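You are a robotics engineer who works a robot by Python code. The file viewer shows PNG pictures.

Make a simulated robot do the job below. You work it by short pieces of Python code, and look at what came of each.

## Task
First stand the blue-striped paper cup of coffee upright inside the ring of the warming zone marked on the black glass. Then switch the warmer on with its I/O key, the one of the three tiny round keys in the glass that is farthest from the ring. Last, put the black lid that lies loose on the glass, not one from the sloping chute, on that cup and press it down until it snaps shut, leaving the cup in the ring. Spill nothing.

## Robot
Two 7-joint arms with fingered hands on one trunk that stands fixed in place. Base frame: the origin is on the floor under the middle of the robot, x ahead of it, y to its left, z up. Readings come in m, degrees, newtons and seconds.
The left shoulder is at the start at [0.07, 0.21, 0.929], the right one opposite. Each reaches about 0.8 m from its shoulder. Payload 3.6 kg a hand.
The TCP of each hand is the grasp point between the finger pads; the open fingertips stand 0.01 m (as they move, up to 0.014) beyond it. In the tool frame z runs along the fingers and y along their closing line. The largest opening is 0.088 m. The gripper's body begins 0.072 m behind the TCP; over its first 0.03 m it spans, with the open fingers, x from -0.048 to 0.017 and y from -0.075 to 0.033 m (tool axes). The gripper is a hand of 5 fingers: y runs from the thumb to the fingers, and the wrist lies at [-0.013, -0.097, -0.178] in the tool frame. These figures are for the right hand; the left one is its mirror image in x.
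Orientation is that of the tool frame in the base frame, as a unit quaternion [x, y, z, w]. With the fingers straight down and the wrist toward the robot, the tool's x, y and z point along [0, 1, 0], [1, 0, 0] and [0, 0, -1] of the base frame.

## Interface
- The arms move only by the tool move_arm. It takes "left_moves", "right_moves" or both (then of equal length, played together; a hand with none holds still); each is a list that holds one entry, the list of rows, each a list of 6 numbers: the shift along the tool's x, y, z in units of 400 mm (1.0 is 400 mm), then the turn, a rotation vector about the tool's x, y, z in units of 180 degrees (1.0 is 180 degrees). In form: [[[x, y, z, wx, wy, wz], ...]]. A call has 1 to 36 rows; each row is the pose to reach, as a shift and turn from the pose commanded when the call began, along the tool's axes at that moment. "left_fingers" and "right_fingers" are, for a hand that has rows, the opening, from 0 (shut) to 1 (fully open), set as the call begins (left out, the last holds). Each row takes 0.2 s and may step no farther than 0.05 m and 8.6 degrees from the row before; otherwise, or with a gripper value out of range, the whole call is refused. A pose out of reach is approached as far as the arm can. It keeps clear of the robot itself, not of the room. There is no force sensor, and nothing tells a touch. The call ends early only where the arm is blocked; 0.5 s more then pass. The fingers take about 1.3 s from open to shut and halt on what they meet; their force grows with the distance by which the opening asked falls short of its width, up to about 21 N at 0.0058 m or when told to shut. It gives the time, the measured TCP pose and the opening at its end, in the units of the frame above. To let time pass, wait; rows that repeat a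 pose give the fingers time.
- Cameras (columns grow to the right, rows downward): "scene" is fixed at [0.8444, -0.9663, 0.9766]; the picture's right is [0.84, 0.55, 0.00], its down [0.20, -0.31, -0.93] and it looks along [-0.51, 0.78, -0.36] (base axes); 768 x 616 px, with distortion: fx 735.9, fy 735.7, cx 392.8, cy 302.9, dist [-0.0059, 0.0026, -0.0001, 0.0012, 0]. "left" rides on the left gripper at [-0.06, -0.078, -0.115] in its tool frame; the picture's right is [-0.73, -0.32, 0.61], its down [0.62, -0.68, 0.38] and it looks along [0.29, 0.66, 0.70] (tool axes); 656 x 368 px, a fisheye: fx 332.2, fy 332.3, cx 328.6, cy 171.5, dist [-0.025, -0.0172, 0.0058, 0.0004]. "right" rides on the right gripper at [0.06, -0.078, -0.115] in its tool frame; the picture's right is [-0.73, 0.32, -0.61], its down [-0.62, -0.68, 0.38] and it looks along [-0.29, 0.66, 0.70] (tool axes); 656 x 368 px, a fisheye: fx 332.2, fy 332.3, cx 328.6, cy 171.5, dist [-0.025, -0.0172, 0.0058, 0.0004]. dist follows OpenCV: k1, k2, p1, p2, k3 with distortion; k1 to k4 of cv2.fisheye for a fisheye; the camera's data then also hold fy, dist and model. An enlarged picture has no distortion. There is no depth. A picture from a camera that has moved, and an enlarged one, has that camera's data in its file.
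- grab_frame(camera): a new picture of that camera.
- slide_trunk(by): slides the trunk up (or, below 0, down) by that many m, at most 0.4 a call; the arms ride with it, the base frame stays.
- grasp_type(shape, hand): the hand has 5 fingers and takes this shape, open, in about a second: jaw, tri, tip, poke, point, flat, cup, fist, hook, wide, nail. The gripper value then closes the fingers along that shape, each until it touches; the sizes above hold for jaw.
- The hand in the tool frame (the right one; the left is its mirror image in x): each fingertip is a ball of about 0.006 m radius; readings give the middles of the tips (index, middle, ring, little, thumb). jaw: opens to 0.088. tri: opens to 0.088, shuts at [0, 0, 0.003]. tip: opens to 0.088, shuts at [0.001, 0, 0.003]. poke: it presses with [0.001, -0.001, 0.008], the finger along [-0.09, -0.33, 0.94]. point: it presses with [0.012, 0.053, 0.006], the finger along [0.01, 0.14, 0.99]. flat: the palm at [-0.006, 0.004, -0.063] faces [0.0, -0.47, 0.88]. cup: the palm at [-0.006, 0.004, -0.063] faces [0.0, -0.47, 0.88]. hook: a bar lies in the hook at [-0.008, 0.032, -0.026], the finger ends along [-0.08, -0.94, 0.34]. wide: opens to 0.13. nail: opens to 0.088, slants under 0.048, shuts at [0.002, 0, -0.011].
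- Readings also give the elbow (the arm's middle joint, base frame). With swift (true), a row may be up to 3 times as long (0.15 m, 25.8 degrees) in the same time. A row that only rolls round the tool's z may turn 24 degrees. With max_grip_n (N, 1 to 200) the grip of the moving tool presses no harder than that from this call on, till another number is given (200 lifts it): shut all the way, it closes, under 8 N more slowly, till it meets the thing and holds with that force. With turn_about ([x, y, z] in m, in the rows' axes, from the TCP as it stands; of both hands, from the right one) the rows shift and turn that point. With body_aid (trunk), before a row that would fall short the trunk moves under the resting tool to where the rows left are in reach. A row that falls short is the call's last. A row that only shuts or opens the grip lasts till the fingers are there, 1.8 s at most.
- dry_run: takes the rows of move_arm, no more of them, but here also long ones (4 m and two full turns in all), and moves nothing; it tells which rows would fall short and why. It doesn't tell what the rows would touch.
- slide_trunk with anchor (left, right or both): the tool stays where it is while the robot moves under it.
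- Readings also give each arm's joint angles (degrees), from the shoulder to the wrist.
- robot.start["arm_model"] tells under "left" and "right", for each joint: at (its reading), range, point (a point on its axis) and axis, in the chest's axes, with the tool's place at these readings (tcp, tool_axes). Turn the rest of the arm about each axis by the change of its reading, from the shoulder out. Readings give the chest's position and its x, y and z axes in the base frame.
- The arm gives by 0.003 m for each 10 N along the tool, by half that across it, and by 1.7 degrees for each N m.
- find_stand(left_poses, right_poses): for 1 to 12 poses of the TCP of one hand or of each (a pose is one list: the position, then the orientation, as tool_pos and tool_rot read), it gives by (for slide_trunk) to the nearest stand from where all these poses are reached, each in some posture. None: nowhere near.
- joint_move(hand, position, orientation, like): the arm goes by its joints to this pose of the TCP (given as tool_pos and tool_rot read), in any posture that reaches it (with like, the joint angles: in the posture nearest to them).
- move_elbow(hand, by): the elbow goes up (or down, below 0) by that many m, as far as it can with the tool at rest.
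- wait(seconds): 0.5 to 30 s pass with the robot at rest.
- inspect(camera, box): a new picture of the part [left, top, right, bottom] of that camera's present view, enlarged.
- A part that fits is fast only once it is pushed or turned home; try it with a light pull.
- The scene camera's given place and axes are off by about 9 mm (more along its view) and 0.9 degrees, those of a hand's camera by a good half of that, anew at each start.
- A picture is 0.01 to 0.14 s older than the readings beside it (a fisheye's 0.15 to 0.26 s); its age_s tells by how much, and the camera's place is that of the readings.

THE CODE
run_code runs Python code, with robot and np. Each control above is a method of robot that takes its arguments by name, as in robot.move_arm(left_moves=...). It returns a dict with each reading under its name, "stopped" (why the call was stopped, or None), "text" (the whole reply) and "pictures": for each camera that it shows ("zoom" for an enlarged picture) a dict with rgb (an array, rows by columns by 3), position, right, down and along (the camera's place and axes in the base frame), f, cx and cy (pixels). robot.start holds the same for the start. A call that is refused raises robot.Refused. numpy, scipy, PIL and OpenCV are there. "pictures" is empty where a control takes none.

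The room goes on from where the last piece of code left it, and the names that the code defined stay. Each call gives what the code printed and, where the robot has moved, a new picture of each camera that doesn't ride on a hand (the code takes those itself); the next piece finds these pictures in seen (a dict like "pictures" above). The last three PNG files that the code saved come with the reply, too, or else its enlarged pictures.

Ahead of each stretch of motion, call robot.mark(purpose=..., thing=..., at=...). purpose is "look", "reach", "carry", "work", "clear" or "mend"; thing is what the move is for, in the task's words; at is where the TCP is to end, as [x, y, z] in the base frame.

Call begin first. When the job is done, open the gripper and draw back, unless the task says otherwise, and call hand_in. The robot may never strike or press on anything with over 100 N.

Request:
begin()

```text
The code runs in /workdir/runs/start0.
clock: 0.0
left_tool_pos: [0.4686, -0.0751, 0.863]
left_tool_rot: [0.707, 0.707, 0.0, -0.002]
left_grip_width: 0.088
left_shape: jaw
left_fingertips: [[-0.0055, 0.0487, 0.0021], [0.0082, 0.0501, 0.0029], [0.0221, 0.0496, 0.0001], [0.0358, 0.0474, -0.0153], [0.0004, -0.0502, 0.0012]]
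left_joint angles: [120.5, 8.7, -100.0, 102.8, 81.2, -80.8, 95.5]
left_elbow: [0.337, 0.2256, 1.079]
right_tool_pos: [0.3874, -0.4157, 0.8599]
right_tool_rot: [0.707, 0.707, -0.001, -0.002]
right_grip_width: 0.0875
right_shape: jaw
right_fingertips: [[0.0046, 0.0489, 0.0026], [-0.0091, 0.0495, 0.0027], [-0.0231, 0.0499, 0.0003], [-0.036, 0.048, -0.0163], [0.0, -0.0507, 0.001]]
right_joint angles: [-61.6, 78.3, 88.6, 125.3, 85.7, -80.9, 23.8]
right_elbow: [0.0411, -0.5187, 0.9128]
trunk travel left (down, up): [-0.465, 0.475]
chest position: [0.0017, -0.0012, 0.9292]
chest axes: [[1.0, -0.0004, -0.002], [0.0004, 1.0, 0.0017], [0.002, -0.0017, 1.0]]
at 0 s; pictures: scene
```

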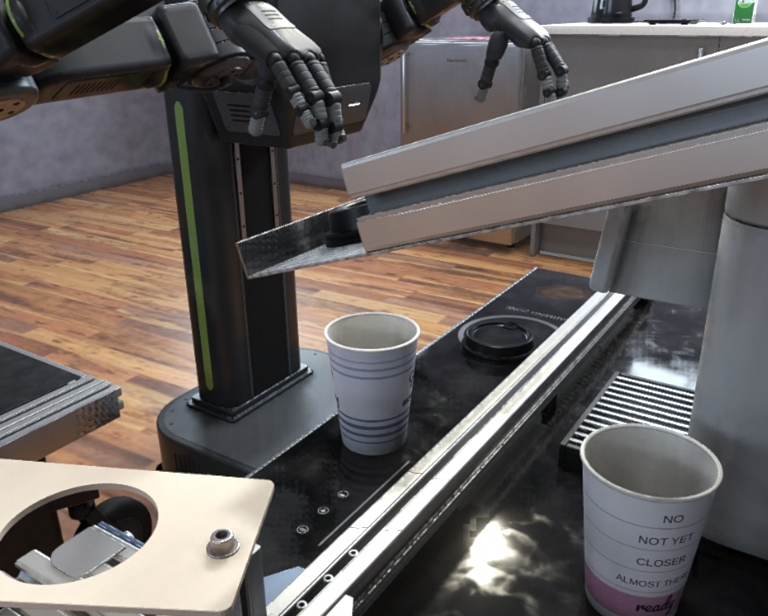

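```python
from PIL import Image
import json
print({k:v for k,v in robot.start.items() if k not in('pictures','text')})
p=robot.start['pictures']['scene']
print({k:v for k,v in p.items() if k!='rgb'})
for c in ['left','right']:
    r=robot.grab_frame(camera=c)
    q=r['pictures'][c]
    print({k:v for k,v in q.items() if k!='rgb'})
    Image.fromarray(q['rgb']).resize((1312,736),Image.LANCZOS).save(f'{c}0.png')
r=robot.inspect(camera='scene',box=[400,250,620,430])
z=r['pictures']['zoom']
print({k:v for k,v in z.items() if k!='rgb'},z['rgb'].shape)
Image.fromarray(z['rgb']).save('z0.png')
```

```text
{'stopped': None, 'clock': 0.0, 'left_tool_pos': [0.4686, -0.0751, 0.863], 'left_tool_rot': [0.707, 0.707, 0.0, -0.002], 'left_grip_width': 0.088, 'left_shape': 'jaw', 'left_fingertips': [[-0.0055, 0.0487, 0.0021], [0.0082, 0.0501, 0.0029], [0.0221, 0.0496, 0.0001], [0.0358, 0.0474, -0.0153], [0.0004, -0.0502, 0.0012]], 'left_joint angles': [120.5, 8.7, -100.0, 102.8, 81.2, -80.8, 95.5], 'left_elbow': [0.337, 0.2256, 1.079], 'right_tool_pos': [0.3874, -0.4157, 0.8599], 'right_tool_rot': [0.707, 0.707, -0.001, -0.002], 'right_grip_width': 0.0875, 'right_shape': 'jaw', 'right_fingertips': [[0.0046, 0.0489, 0.0026], [-0.0091, 0.0495, 0.0027], [-0.0231, 0.0499, 0.0003], [-0.036, 0.048, -0.0163], [0.0, -0.0507, 0.001]], 'right_joint angles': [-61.6, 78.3, 88.6, 125.3, 85.7, -80.9, 23.8], 'right_elbow': [0.0411, -0.5187, 0.9128], 'trunk travel left (down, up)': [-0.465, 0.475], 'chest position': [0.0017, -0.0012, 0.9292], 'chest axes': [[1.0, -0.0004, -0.002], [0.0004, 1.0, 0.0017], [0.002, -0.0017, 1.0]], 'arm_model': {'left': {'at': [120.53, 8.66, -99.99, 102.82, 81.16, -80.83, 95.46], 'range': [[-66.0, 170.0], [-23.0, 147.0], [-147.0, 147.0], [2.0, 144.0], [-164.0, 164.0], [-81.0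, 81.0], [-172.0, 172.0]], 'point': [[0.0681, 0.144, 0.0], [0.0681, 0.2119, -0.0001], [0.1464, 0.2259, 0.0463], [0.3354, 0.23, 0.1523], [0.3629, 0.1364, 0.1492], [0.3673, -0.0582, 0.1132], [0.4005, -0.0583, 0.0693]], 'axis': [[0.0, -1.0, 0.0017], [-0.5097, 0.0015, 0.8604], [-0.8505, -0.1515, -0.5036], [0.4795, 0.17, -0.8609], [-0.0219, 0.9831, 0.1819], [-0.7932, 0.0937, -0.6017], [-0.6043, 0.0012, 0.7968]], 'slides': [False, False, False, False, False, False, False], 'tcp': [0.4647, -0.0711, -0.0643], 'tool_axes': [[-0.0005, 1.0, -0.0019], [1.0, 0.0005, 0.0031], [0.0031, -0.0019, -1.0]]}, 'right': {'at': [-61.61, 78.33, 88.59, 125.29, 85.67, -80.94, 23.82], 'range': [[-66.0, 170.0], [-23.0, 147.0], [-147.0, 147.0], [2.0, 144.0], [-164.0, 164.0], [-81.0, 81.0], [-172.0, 172.0]], 'point': [[0.0681, -0.1407, 0.0005], [0.0681, -0.2087, 0.0006], [0.0518, -0.2988, -0.0081], [0.039, -0.515, -0.0155], [0.1253, -0.5043, 0.0288], [0.2866, -0.4248, 0.1117], [0.3199, -0.4249, 0.0679]], 'axis': [[0.0, -1.0, 0.0017], [-0.4772, 0.0015, 0.8788], [-0.1778, -0.9795, -0.0949], [-0.4559, -0.0034, 0.89], [0.8146, 0.4014, 0.4187], [0.3232, -0.9135, 0.2469], [0.6039, -0.0018, -0.797]], 'slides': [False, False, False, False, False, False, False], 'tcp': [0.384, -0.4126, -0.0659], 'tool_axes': [[-0.0014, 1.0, -0.0033], [1.0, 0.0014, 0.0027], [0.0027, -0.0033, -1.0]]}}}
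{'position': array([ 0.8444, -0.9663,  0.9766]), 'right': array([0.8372, 0.5468, 0.    ]), 'down': array([ 0.1996, -0.3056, -0.931 ]), 'along': array([-0.5091,  0.7795, -0.365 ]), 'f': 735.9, 'cx': 392.8, 'cy': 302.9, 'fy': 735.7, 'dist': array([-0.0059,  0.0026, -0.0001,  0.0012,  0.    ]), 'model': 'radial', 'age_s': 0.105}
{'position': array([ 0.3926, -0.1348,  0.9772]), 'right': array([-0.3235, -0.7253, -0.6076]), 'down': array([-0.6819,  0.6239, -0.3818]), 'along': array([ 0.6561,  0.2907, -0.6965]), 'f': 332.2, 'cx': 328.6, 'cy': 171.5, 'fy': 332.3, 'dist': array([-0.025 , -0.0172,  0.0058,  0.0004]), 'model': 'fisheye', 'age_s': 0.228}
{'position': array([ 0.3093, -0.3539,  0.9754]), 'right': array([ 0.3247, -0.7256,  0.6066]), 'down': array([-0.6811, -0.6244, -0.3824]), 'along': array([ 0.6562, -0.289 , -0.697 ]), 'f': 332.2, 'cx': 328.6, 'cy': 171.5, 'fy': 332.3, 'dist': array([-0.025 , -0.0172,  0.0058,  0.0004]), 'model': 'fisheye', 'age_s': 0.179}
{'position': array([ 0.8444, -0.9663,  0.9766]), 'right': array([0.8372, 0.5468, 0.    ]), 'down': array([ 0.1996, -0.3056, -0.931 ]), 'along': array([-0.5091,  0.7795, -0.365 ]), 'f': 2511.4, 'cx': -15.9, 'cy': 180.5, 'age_s': 0.105} (614, 768, 3)
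at 0 s; pictures: left0.png, right0.png, z0.png
```

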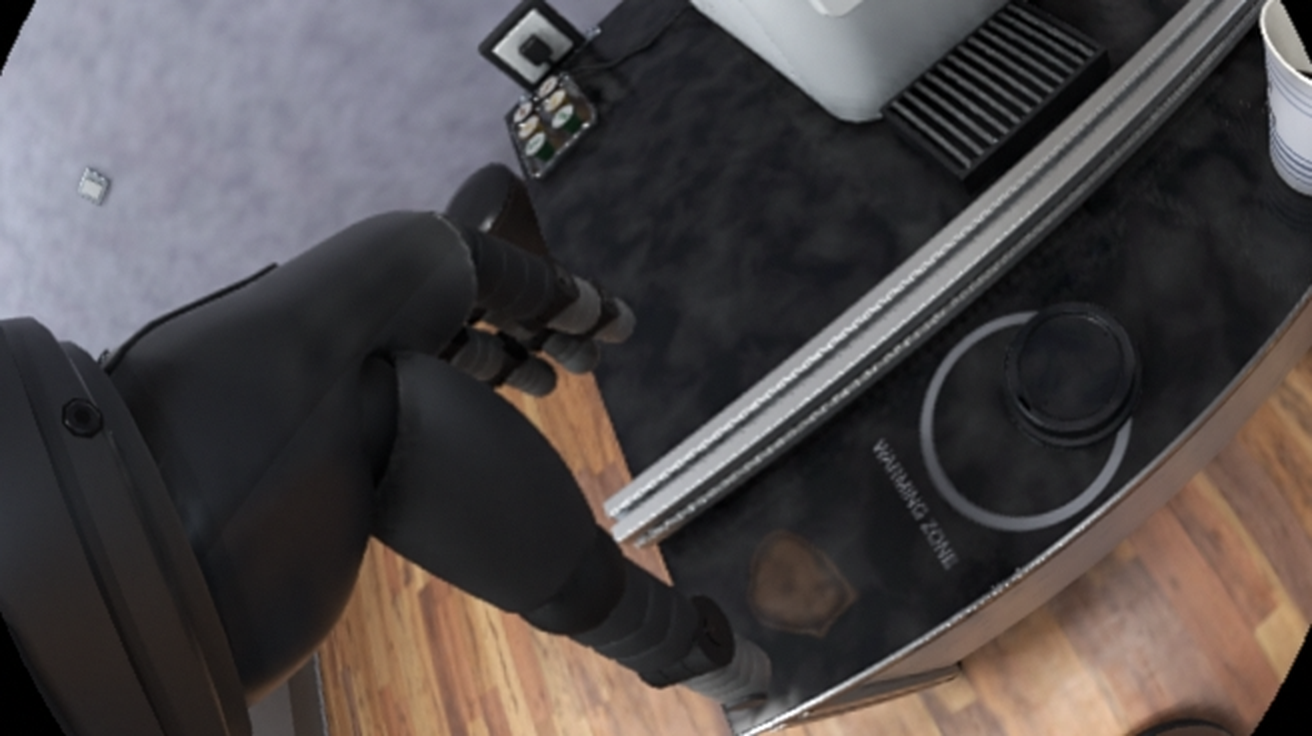

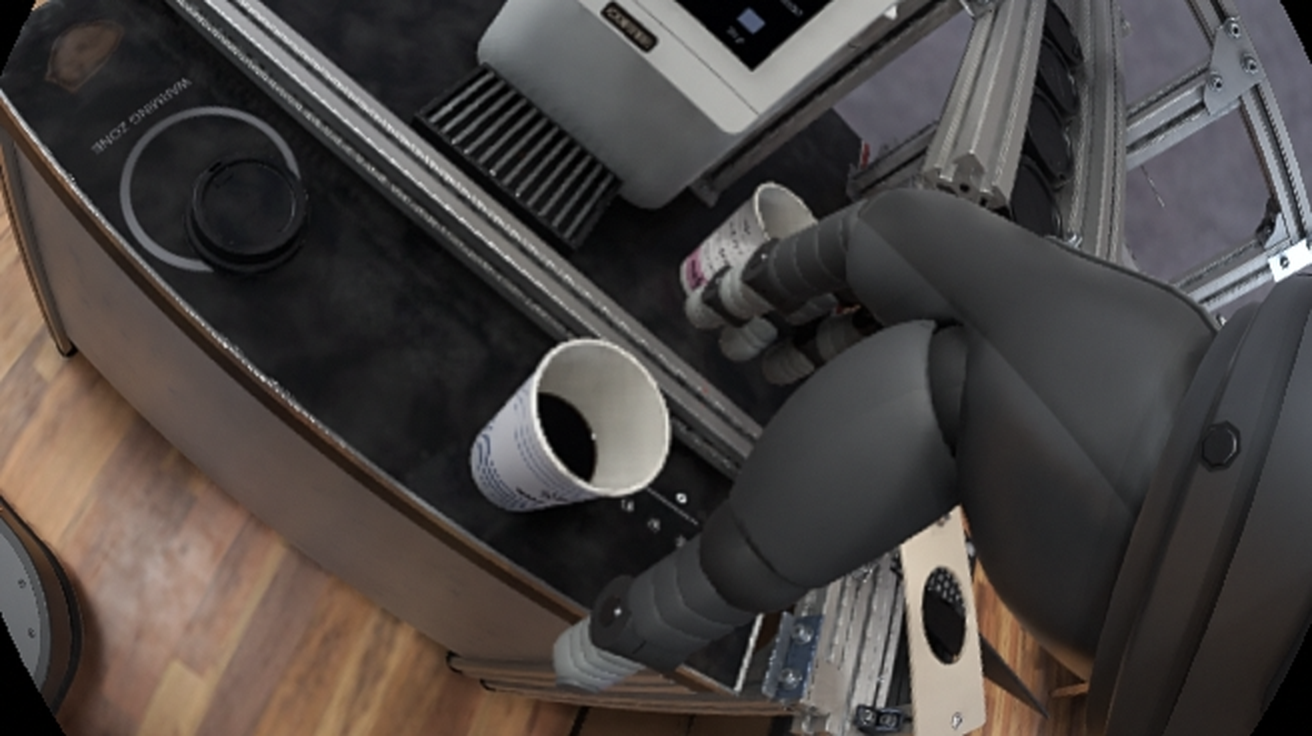

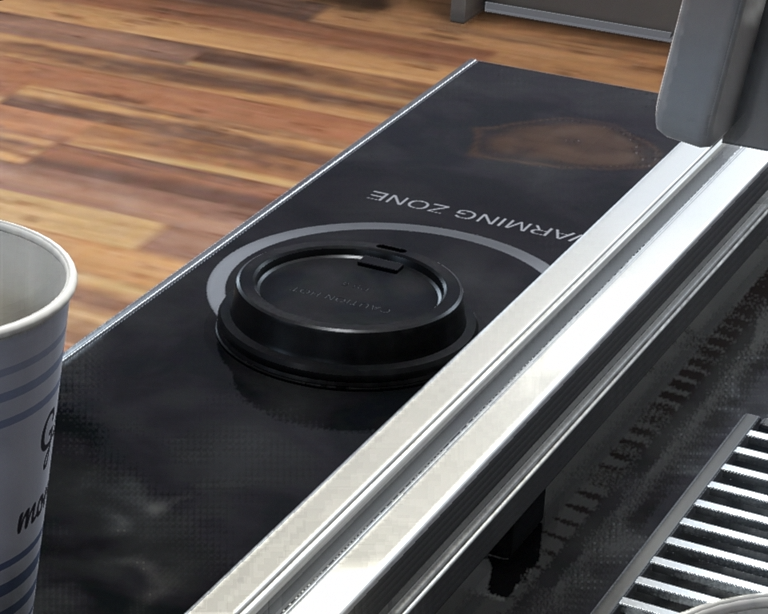

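```python
import cv2
Z={}
def insp(cam,box,name):
    r=robot.inspect(camera=cam,box=box)
    z=r['pictures']['zoom']; Z[name]=z
    Image.fromarray(z['rgb']).save(name+'.png')
    print(name,{k:(np.round(v,4).tolist() if isinstance(v,np.ndarray) else v) for k,v in z.items() if k!='rgb'},z['rgb'].shape)
    return z
Z['z0']=z
P0={'scene':robot.start['pictures']['scene']}
for c in ['left','right']:
    P0[c]=robot.grab_frame(camera=c)['pictures'][c]
insp('scene',[290,295,470,470],'s_cup')
insp('scene',[270,460,400,570],'s_keys')
insp('right',[220,150,380,290],'r_cup')
```

```text
s_cup {'position': [0.8444, -0.9663, 0.9766], 'right': [0.8372, 0.5468, 0.0], 'down': [0.1996, -0.3056, -0.931], 'along': [-0.5091, 0.7795, -0.365], 'f': 2579.9, 'cx': 429.0, 'cy': 27.7, 'age_s': 0.105} (614, 768, 3)
s_keys {'position': [0.8444, -0.9663, 0.9766], 'right': [0.8372, 0.5468, 0.0], 'down': [0.1996, -0.3056, -0.931], 'along': [-0.5091, 0.7795, -0.365], 'f': 4096.6, 'cx': 706.5, 'cy': -875.1, 'age_s': 0.105} (614, 768, 3)
r_cup {'position': [0.3093, -0.3539, 0.9754], 'right': [0.3247, -0.7256, 0.6066], 'down': [-0.6811, -0.6244, -0.3824], 'along': [0.6562, -0.289, -0.697], 'f': 1257.1, 'cx': 449.7, 'cy': 124.8, 'age_s': 0.179} (656, 656, 3)
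at 0 s; pictures: s_cup.png, s_keys.png, r_cup.png
```

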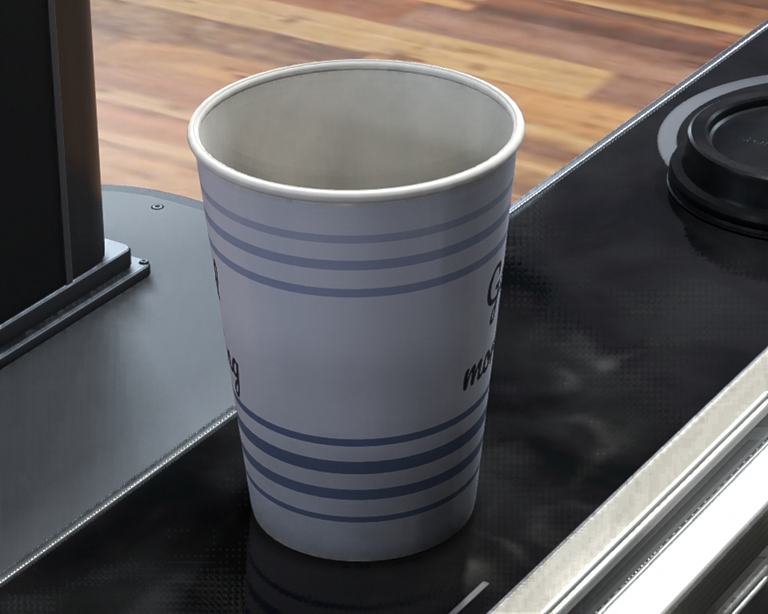

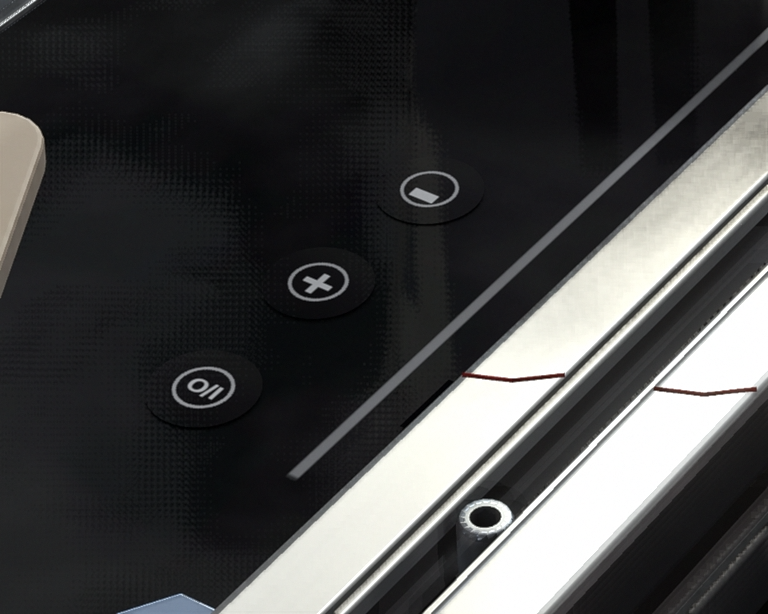

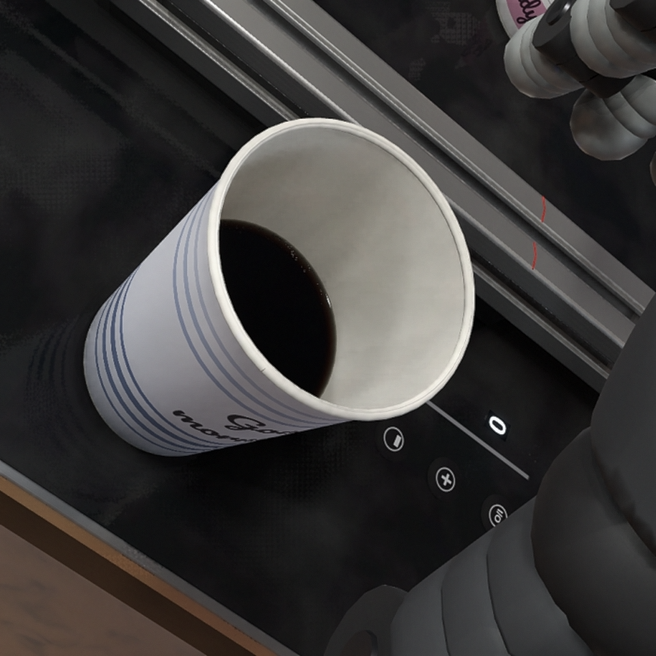

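```python
insp('right',[40,25,170,155],'r_lid')
insp('left',[430,140,590,300],'l_lid')
insp('scene',[220,120,480,320],'s_chute')
```

```text
r_lid {'position': [0.3093, -0.3539, 0.9754], 'right': [0.3247, -0.7256, 0.6066], 'down': [-0.6811, -0.6244, -0.3824], 'along': [0.6562, -0.289, -0.697], 'f': 726.5, 'cx': 1035.0, 'cy': 610.1, 'age_s': 0.179} (656, 656, 3)
l_lid {'position': [0.3926, -0.1348, 0.9772], 'right': [-0.3235, -0.7253, -0.6076], 'down': [-0.6819, 0.6239, -0.3818], 'along': [0.6561, 0.2907, -0.6965], 'f': 800.2, 'cx': -253.6, 'cy': 154.6, 'age_s': 0.228} (656, 656, 3)
s_chute {'position': [0.8444, -0.9663, 0.9766], 'right': [0.8372, 0.5468, 0.0], 'down': [0.1996, -0.3056, -0.931], 'along': [-0.5091, 0.7795, -0.365], 'f': 2171.4, 'cx': 510.7, 'cy': 552.1, 'age_s': 0.105} (614, 768, 3)
at 0 s; pictures: r_lid.png, l_lid.png, s_chute.png
```

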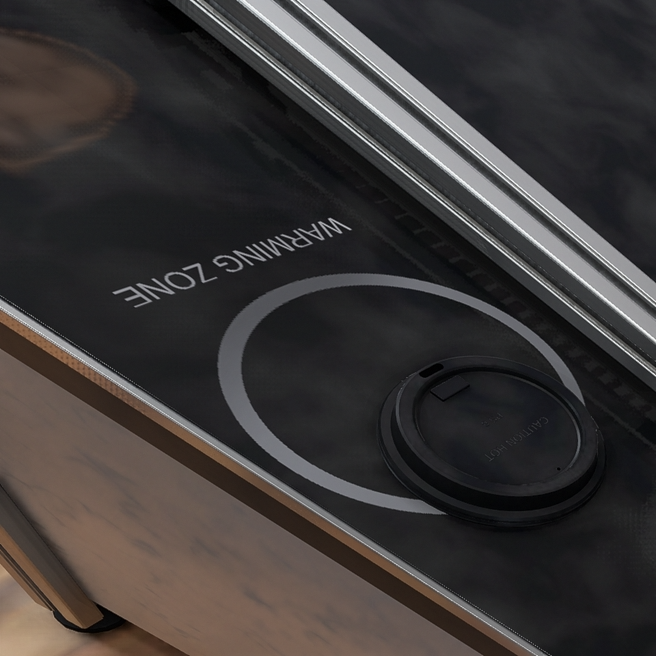

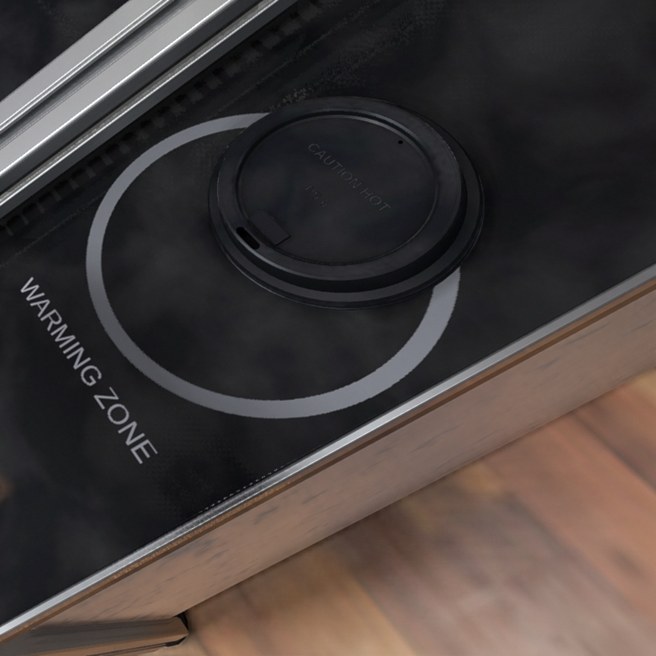

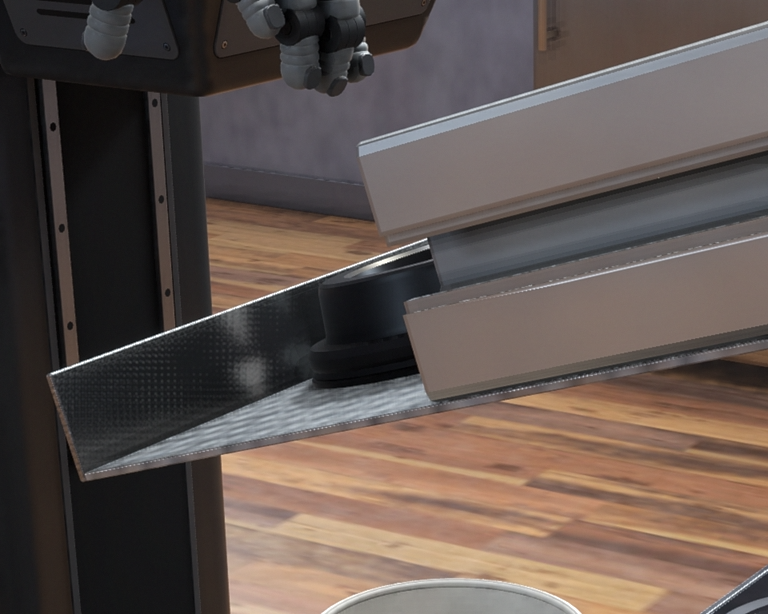

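```python
from scipy.spatial.transform import Rotation as Rot
from scipy.optimize import least_squares
def ray(p,u,v):
    if p.get('model')=='fisheye':
        K=np.array([[p['f'],0,p['cx']],[0,p['fy'],p['cy']],[0,0,1]])
        x,y=cv2.fisheye.undistortPoints(np.array([[[u,v]]],float),K,np.array(p['dist'],float))[0,0]
    elif p.get('model')=='radial':
        K=np.array([[p['f'],0,p['cx']],[0,p['fy'],p['cy']],[0,0,1]])
        x,y=cv2.undistortPoints(np.array([[[u,v]]],float),K,np.array(p['dist'],float))[0,0]
    else:
        x,y=(u-p['cx'])/p['f'],(v-p['cy'])/p['f']
    d=x*np.array(p['right'])+y*np.array(p['down'])+np.array(p['along'])
    return np.array(p['position']),d/np.linalg.norm(d)
def proj(p,X):
    X=np.atleast_2d(X)-np.array(p['position'])
    c=np.stack([X@p['right'],X@p['down'],X@p['along']],1)
    if p.get('model')=='fisheye':
        r=np.hypot(c[:,0],c[:,1]); th=np.arctan2(r,c[:,2]); k=p['dist']
        td=th*(1+k[0]*th**2+k[1]*th**4+k[2]*th**6+k[3]*th**8)
        return np.stack([p['f']*td*c[:,0]/r+p['cx'],p['fy']*td*c[:,1]/r+p['cy']],1)
    if p.get('model')=='radial':
        K=np.array([[p['f'],0,p['cx']],[0,p['fy'],p['cy']],[0,0,1]])
        return cv2.projectPoints(c,np.zeros(3),np.zeros(3),K,np.array(p['dist'],float))[0][:,0]
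    return np.stack([p['f']*c[:,0]/c[:,2]+p['cx'],p['f']*c[:,1]/c[:,2]+p['cy']],1)
def tri(obs):
    A=np.zeros((3,3));b=np.zeros(3);rs=[]
    for p,u,v in obs:
        o,d=ray(p,u,v);M=np.eye(3)-np.outer(d,d);A+=M;b+=M@o;rs.append((o,M))
    X=np.linalg.solve(A,b)
    return X,[round(float(np.linalg.norm(M@(X-o))),4) for o,M in rs]
def onz(p,u,v,z):
    o,d=ray(p,u,v);return o+d*(z-o[2])/d[2]
np.set_printoptions(precision=4,suppress=True)
pts={
'minus':[('s_keys',429,188),('r_cup',394,439)],
'plus':[('s_keys',318,282),('r_cup',445,479)],
'io':[('s_keys',203,387),('r_cup',498,516)],
'lineend':[('s_keys',291,476),('r_cup',528,477)],
'pin':[('r_lid',558,468),('l_lid',401,142)],
'sip':[('r_lid',431,371),('l_lid',247,238),('z0',391,248)],
'Etop':[('r_lid',131,307),('l_lid',157,453),('z0',366,201)],
'Ebot':[('r_lid',113,291),('l_lid',143,464),('z0',373,190)],
'Wtop':[('r_lid',351,229),('l_lid',30,277)],
'red1':[('s_keys',463,375),('r_cup',534,269)],
'red2':[('s_keys',565,375),('r_cup',535,241)],
'red3':[('s_keys',655,389),('r_cup',542,222)],
'red4':[('s_keys',756,389),('r_cup',544,196)],
}
for k,o in pts.items(): print(k,*tri([(Z[n],u,v) for n,u,v in o]))
```

```text
minus [ 0.5245 -0.5474  0.5961] [0.0038, 0.0038]
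plus [ 0.5242 -0.5741  0.5954] [0.004, 0.004]
io [ 0.5253 -0.6018  0.5952] [0.0041, 0.0041]
lineend [ 0.5473 -0.6094  0.5948] [0.0041, 0.0041]
pin [ 0.5248 -0.237   0.5911] [0.0014, 0.0014]
sip [ 0.5119 -0.1741  0.6171] [0.0063, 0.0087, 0.0062]
Etop [ 0.4653 -0.0924  0.5984] [0.0056, 0.0086, 0.0066]
Ebot [ 0.4649 -0.0857  0.6008] [0.0061, 0.0084, 0.0063]
Wtop [ 0.5759 -0.0811  0.572 ] [0.0007, 0.0007]
red1 [ 0.5878 -0.58    0.62  ] [0.0308, 0.0308]
red2 [ 0.5988 -0.5738  0.6211] [0.0296, 0.0296]
red3 [ 0.6096 -0.5716  0.6219] [0.0276, 0.0276]
red4 [ 0.6206 -0.5661  0.6232] [0.0263, 0.0263]
at 0 s; pictures: none, as the robot has not moved
```

```python
from scipy.ndimage import map_coordinates, gaussian_filter
def ell_pts(hand_pts,n=72):
    e=cv2.fitEllipse(np.array(hand_pts,np.float32)); (cx,cy),(a,b),ang=e
    t=np.linspace(0,2*np.pi,n,endpoint=False);ca,sa=np.cos(np.radians(ang)),np.sin(np.radians(ang))
    x=a/2*np.cos(t);y=b/2*np.sin(t);nx=np.cos(t)/a;ny=np.sin(t)/b
    P=np.stack([cx+ca*x-sa*y,cy+sa*x+ca*y],1);N=np.stack([ca*nx-sa*ny,sa*nx+ca*ny],1);N/=np.linalg.norm(N,axis=1)[:,None]
    return P,N
def snap(img,P,N,sign,w=5,thr=4):
    g=gaussian_filter(img.astype(float).mean(2),0.8);s=np.arange(-w,w+.01,.25);out=[]
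    for p,n in zip(P,N):
        q=p+s[:,None]*n
        if q.min()<2 or q[:,0].max()>img.shape[1]-3 or q[:,1].max()>img.shape[0]-3: continue
        v=map_coordinates(g,[q[:,1],q[:,0]],order=1);d=np.gradient(v,s)*sign
        if sign==0: d=np.abs(np.gradient(v,s))
        i=d.argmax()
        if d[i]>thr and 1<i<len(s)-2: out.append(q[i])
    return np.array(out)
def show(name,sets,out,gam=0.6,sc=1):
    p=Z[name] if isinstance(name,str) else name
    im=(255*(p['rgb']/255.)**gam).astype(np.uint8)
    im=cv2.resize(im,None,fx=sc,fy=sc,interpolation=cv2.INTER_CUBIC)
    cols=[(255,0,0),(0,255,0),(0,128,255),(255,255,0),(255,0,255),(0,255,255)]
    for i,S in enumerate(sets):
        for q in S:
            if np.all(np.abs(q)<5000): cv2.circle(im,(int(round((q[0]+.5)*sc-.5)),int(round((q[1]+.5)*sc-.5))),1,cols[i%6],-1)
    if out: Image.fromarray(im).save(out)
    return im
E={}
E['ring_r']=snap(Z['r_lid']['rgb'],*ell_pts([(218,365),(250,303),(360,273),(480,299),(560,360),(587,408),(430,514),(330,492),(250,440)]),-1)
E['ring_l']=snap(Z['l_lid']['rgb'],*ell_pts([(86,260),(110,185),(180,133),(260,113),(460,272),(425,360),(280,418),(170,390),(105,325)]),-1)
E['rim_s']=snap(Z['s_cup']['rgb'],*ell_pts([(187,135),(240,80),(360,59),(470,76),(525,125),(470,180),(350,202),(240,185)]),0,w=3)
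E['rim_r']=snap(Z['r_cup']['rgb'],*ell_pts([(207,240),(235,155),(315,118),(410,157),(475,290),(450,375),(365,421),(260,375)]),-1,w=4)
a=show('r_lid',[E['ring_r']],None);b=show('l_lid',[E['ring_l']],None)
Image.fromarray(np.hstack([a,b])).save('a.png')
a=show('s_cup',[E['rim_s']],None,1);b=show('r_cup',[E['rim_r']],None,1)
Image.fromarray(np.hstack([a,b[:614]])).save('b.png')
show('z0',[],'c.png',0.5,2);
```

```text
at 0 s; pictures: a.png, b.png, c.png
```

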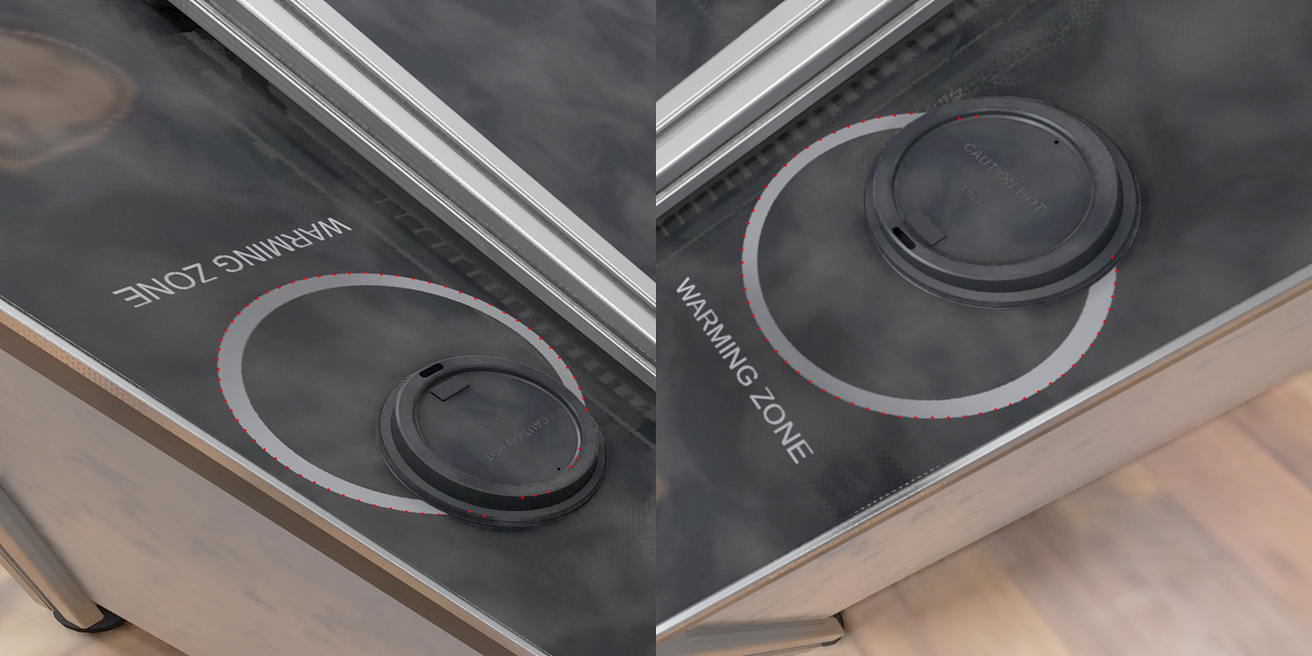

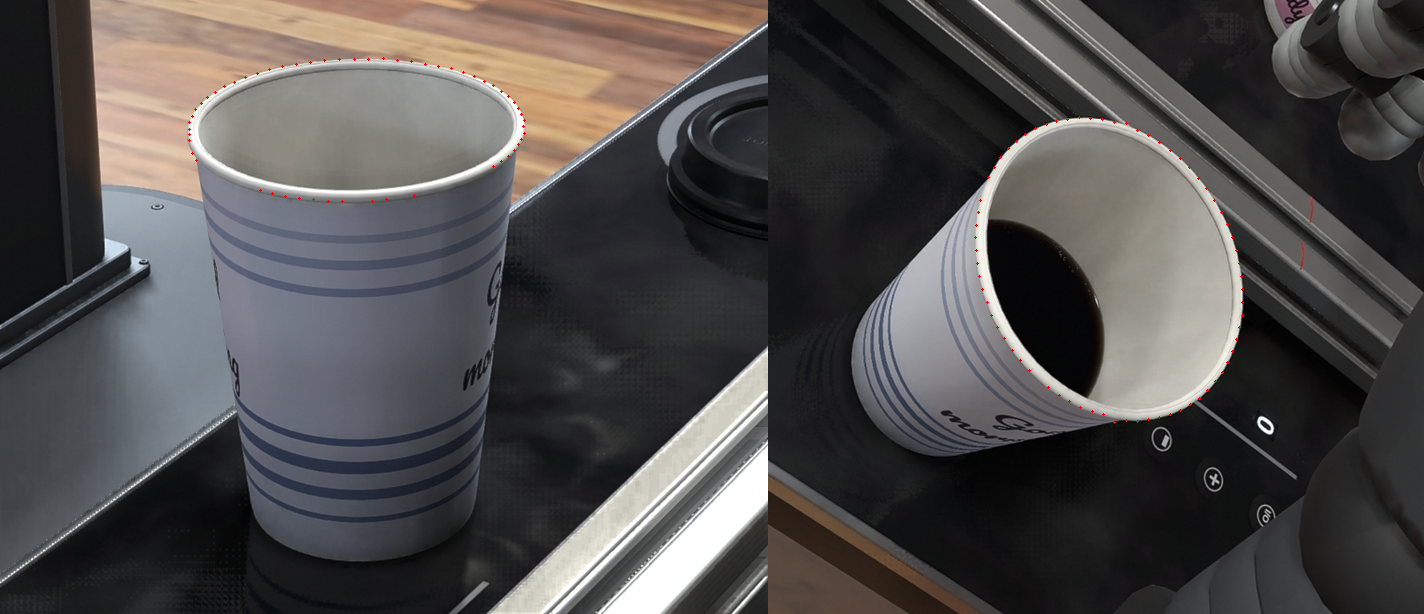

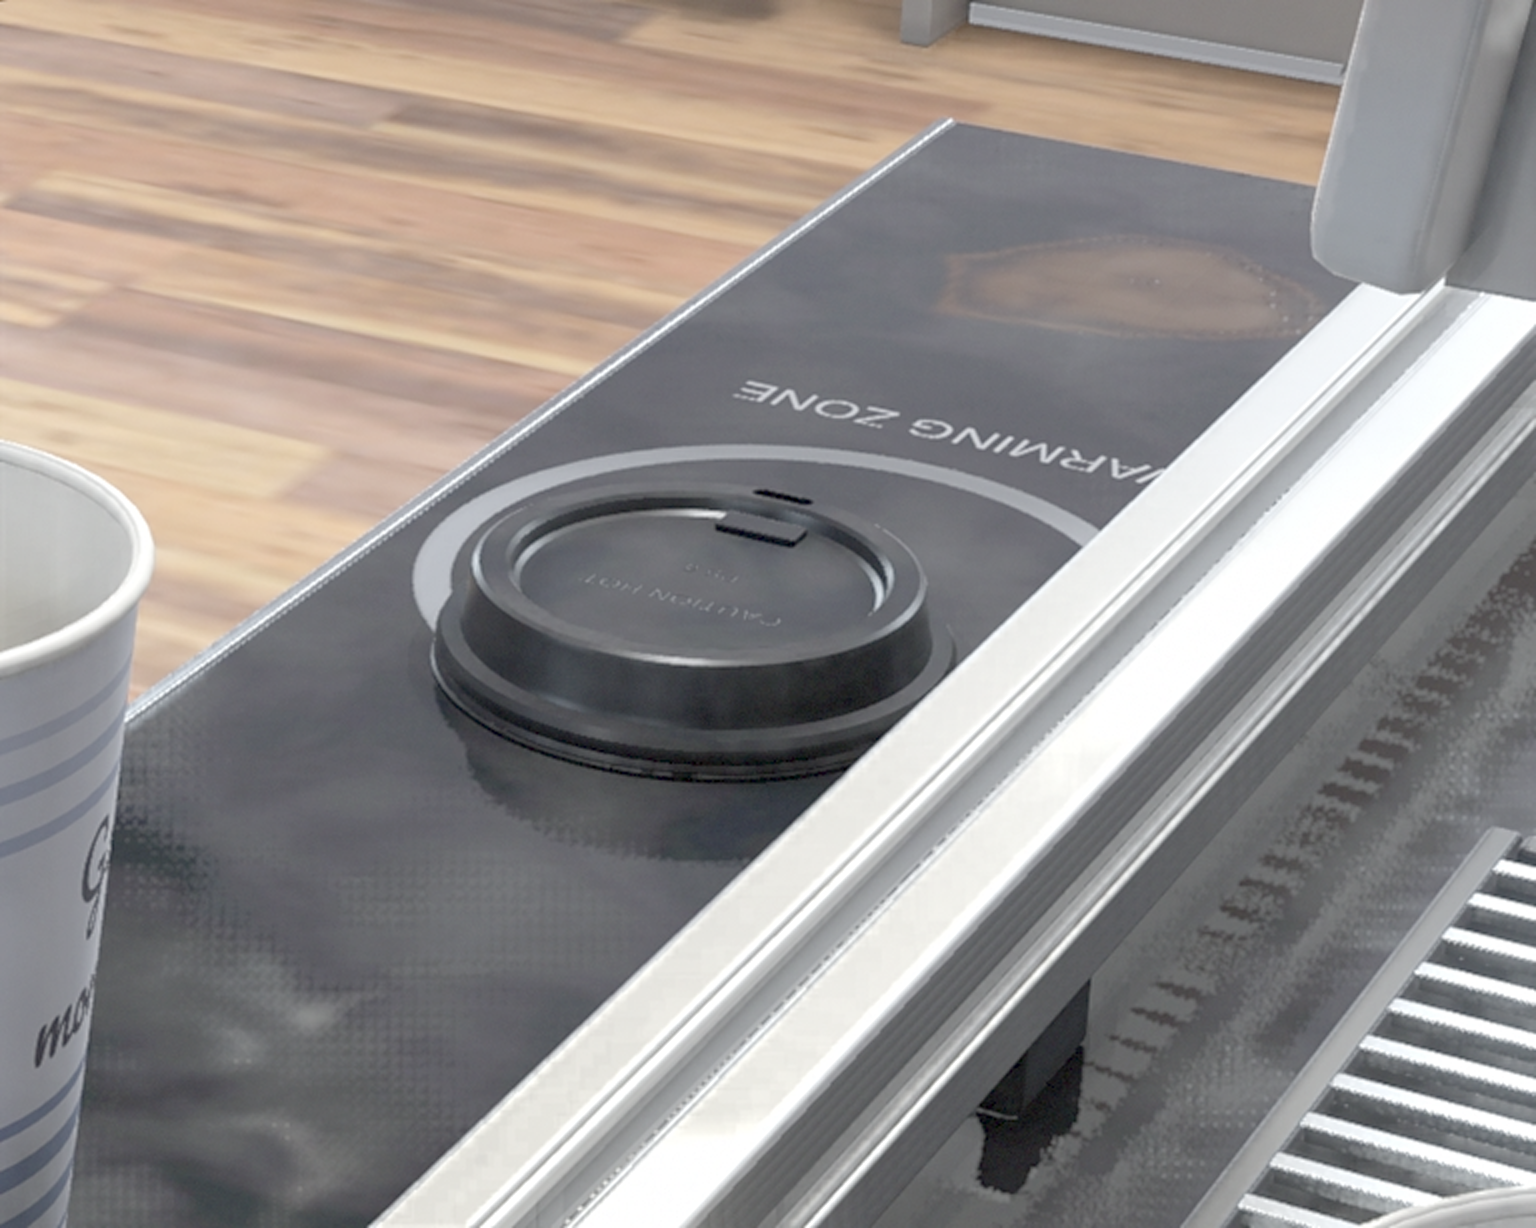

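```python
def tool(r,h):
    return np.array(r[h+'_tool_pos']),Rot.from_quat(r[h+'_tool_rot']).as_matrix()
def tips(r,h):
    p,R=tool(r,h);return p+np.array(r[h+'_fingertips'])@R.T
S0=robot.start
a=insp('scene',[235,70,365,170],'s_rh');b=insp('scene',[460,30,590,130],'s_lh')
ia=show('s_rh',[proj(a,tips(S0,'right'))],None,0.7);ib=show('s_lh',[proj(b,tips(S0,'left'))],None,0.7)
print(proj(a,tips(S0,'right')),proj(b,tips(S0,'left')))
Image.fromarray(np.hstack([ia,ib])).save('a.png')
a=insp('right',[320,100,440,220],'r_f');b=insp('right',[250,270,350,368],'r_t')
print(proj(a,tips(S0,'right')),proj(b,tips(S0,'right')))
Image.fromarray(np.hstack([show(k,[proj(Z[k],tips(S0,'right'))],None,0.7) for k in('r_f','r_t')])).save('b.png')
a=insp('left',[216,100,336,220],'l_f');b=insp('left',[306,270,406,368],'l_t')
print(proj(a,tips(S0,'left')),proj(b,tips(S0,'left')))
Image.fromarray(np.hstack([show(k,[proj(Z[k],tips(S0,'left'))],None,0.7) for k in('l_f','l_t')])).save('c.png')
import os
for f in 'abc': Image.open(f+'.png').save(f+'2.png')
```

```text
s_rh {'position': [0.8444, -0.9663, 0.9766], 'right': [0.8372, 0.5468, 0.0], 'down': [0.1996, -0.3056, -0.931], 'along': [-0.5091, 0.7795, -0.365], 'f': 4336.0, 'cx': 931.8, 'cy': 1386.1, 'age_s': 0.105} (614, 768, 3)
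s_lh {'position': [0.8444, -0.9663, 0.9766], 'right': [0.8372, 0.5468, 0.0], 'down': [0.1996, -0.3056, -0.931], 'along': [-0.5091, 0.7795, -0.365], 'f': 4347.0, 'cx': -396.5, 'cy': 1624.4, 'age_s': 0.105} (614, 768, 3)
[[690.4289 499.6325]
 [641.4924 513.6942]
 [588.2684 511.95  ]
 [522.4782 411.7809]
 [195.9398 435.1326]] [[620.8546 521.7131]
 [650.7949 518.863 ]
 [673.3203 497.8999]
 [692.854  416.1807]
 [200.0298 481.4719]]
r_f {'position': [0.3093, -0.3539, 0.9754], 'right': [0.3247, -0.7256, 0.6066], 'down': [-0.6811, -0.6244, -0.3824], 'along': [0.6562, -0.289, -0.697], 'f': 1715.3, 'cx': 45.1, 'cy': 392.2, 'age_s': 0.179} (656, 656, 3)
r_t {'position': [0.3093, -0.3539, 0.9754], 'right': [0.3247, -0.7256, 0.6066], 'down': [-0.6811, -0.6244, -0.3824], 'along': [0.6562, -0.289, -0.697], 'f': 1672.3, 'cx': 499.7, 'cy': -512.7, 'age_s': 0.179} (656, 656, 3)
[[ 148.3421  340.0744]
 [ 238.3006  416.5597]
 [ 341.8771  484.634 ]
 [ 535.9472  517.5188]
 [-201.4606 1337.1797]] [[ 600.3539 -563.5189]
 [ 688.0573 -488.951 ]
 [ 789.0373 -422.5832]
 [ 978.2424 -390.5227]
 [ 259.3203  408.5905]]
l_f {'position': [0.3926, -0.1348, 0.9772], 'right': [-0.3235, -0.7253, -0.6076], 'down': [-0.6819, 0.6239, -0.3818], 'along': [0.6561, 0.2907, -0.6965], 'f': 1713.3, 'cx': 616.8, 'cy': 392.1, 'age_s': 0.228} (656, 656, 3)
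l_t {'position': [0.3926, -0.1348, 0.9772], 'right': [-0.3235, -0.7253, -0.6076], 'down': [-0.6819, 0.6239, -0.3818], 'along': [0.6561, 0.2907, -0.6965], 'f': 1674.2, 'cx': 163.3, 'cy': -513.3, 'age_s': 0.228} (656, 656, 3)
[[ 531.4879  327.3989]
 [ 441.6418  402.7102]
 [ 335.9474  475.6066]
 [ 143.6745  518.9444]
 [ 887.1056 1346.9962]] [[  79.9348 -576.5245]
 [  -7.8609 -502.932 ]
 [-111.1431 -431.6992]
 [-299.028  -389.3504]
 [ 427.4368  419.8041]]
at 0 s; pictures: a2.png, b2.png, c2.png
```

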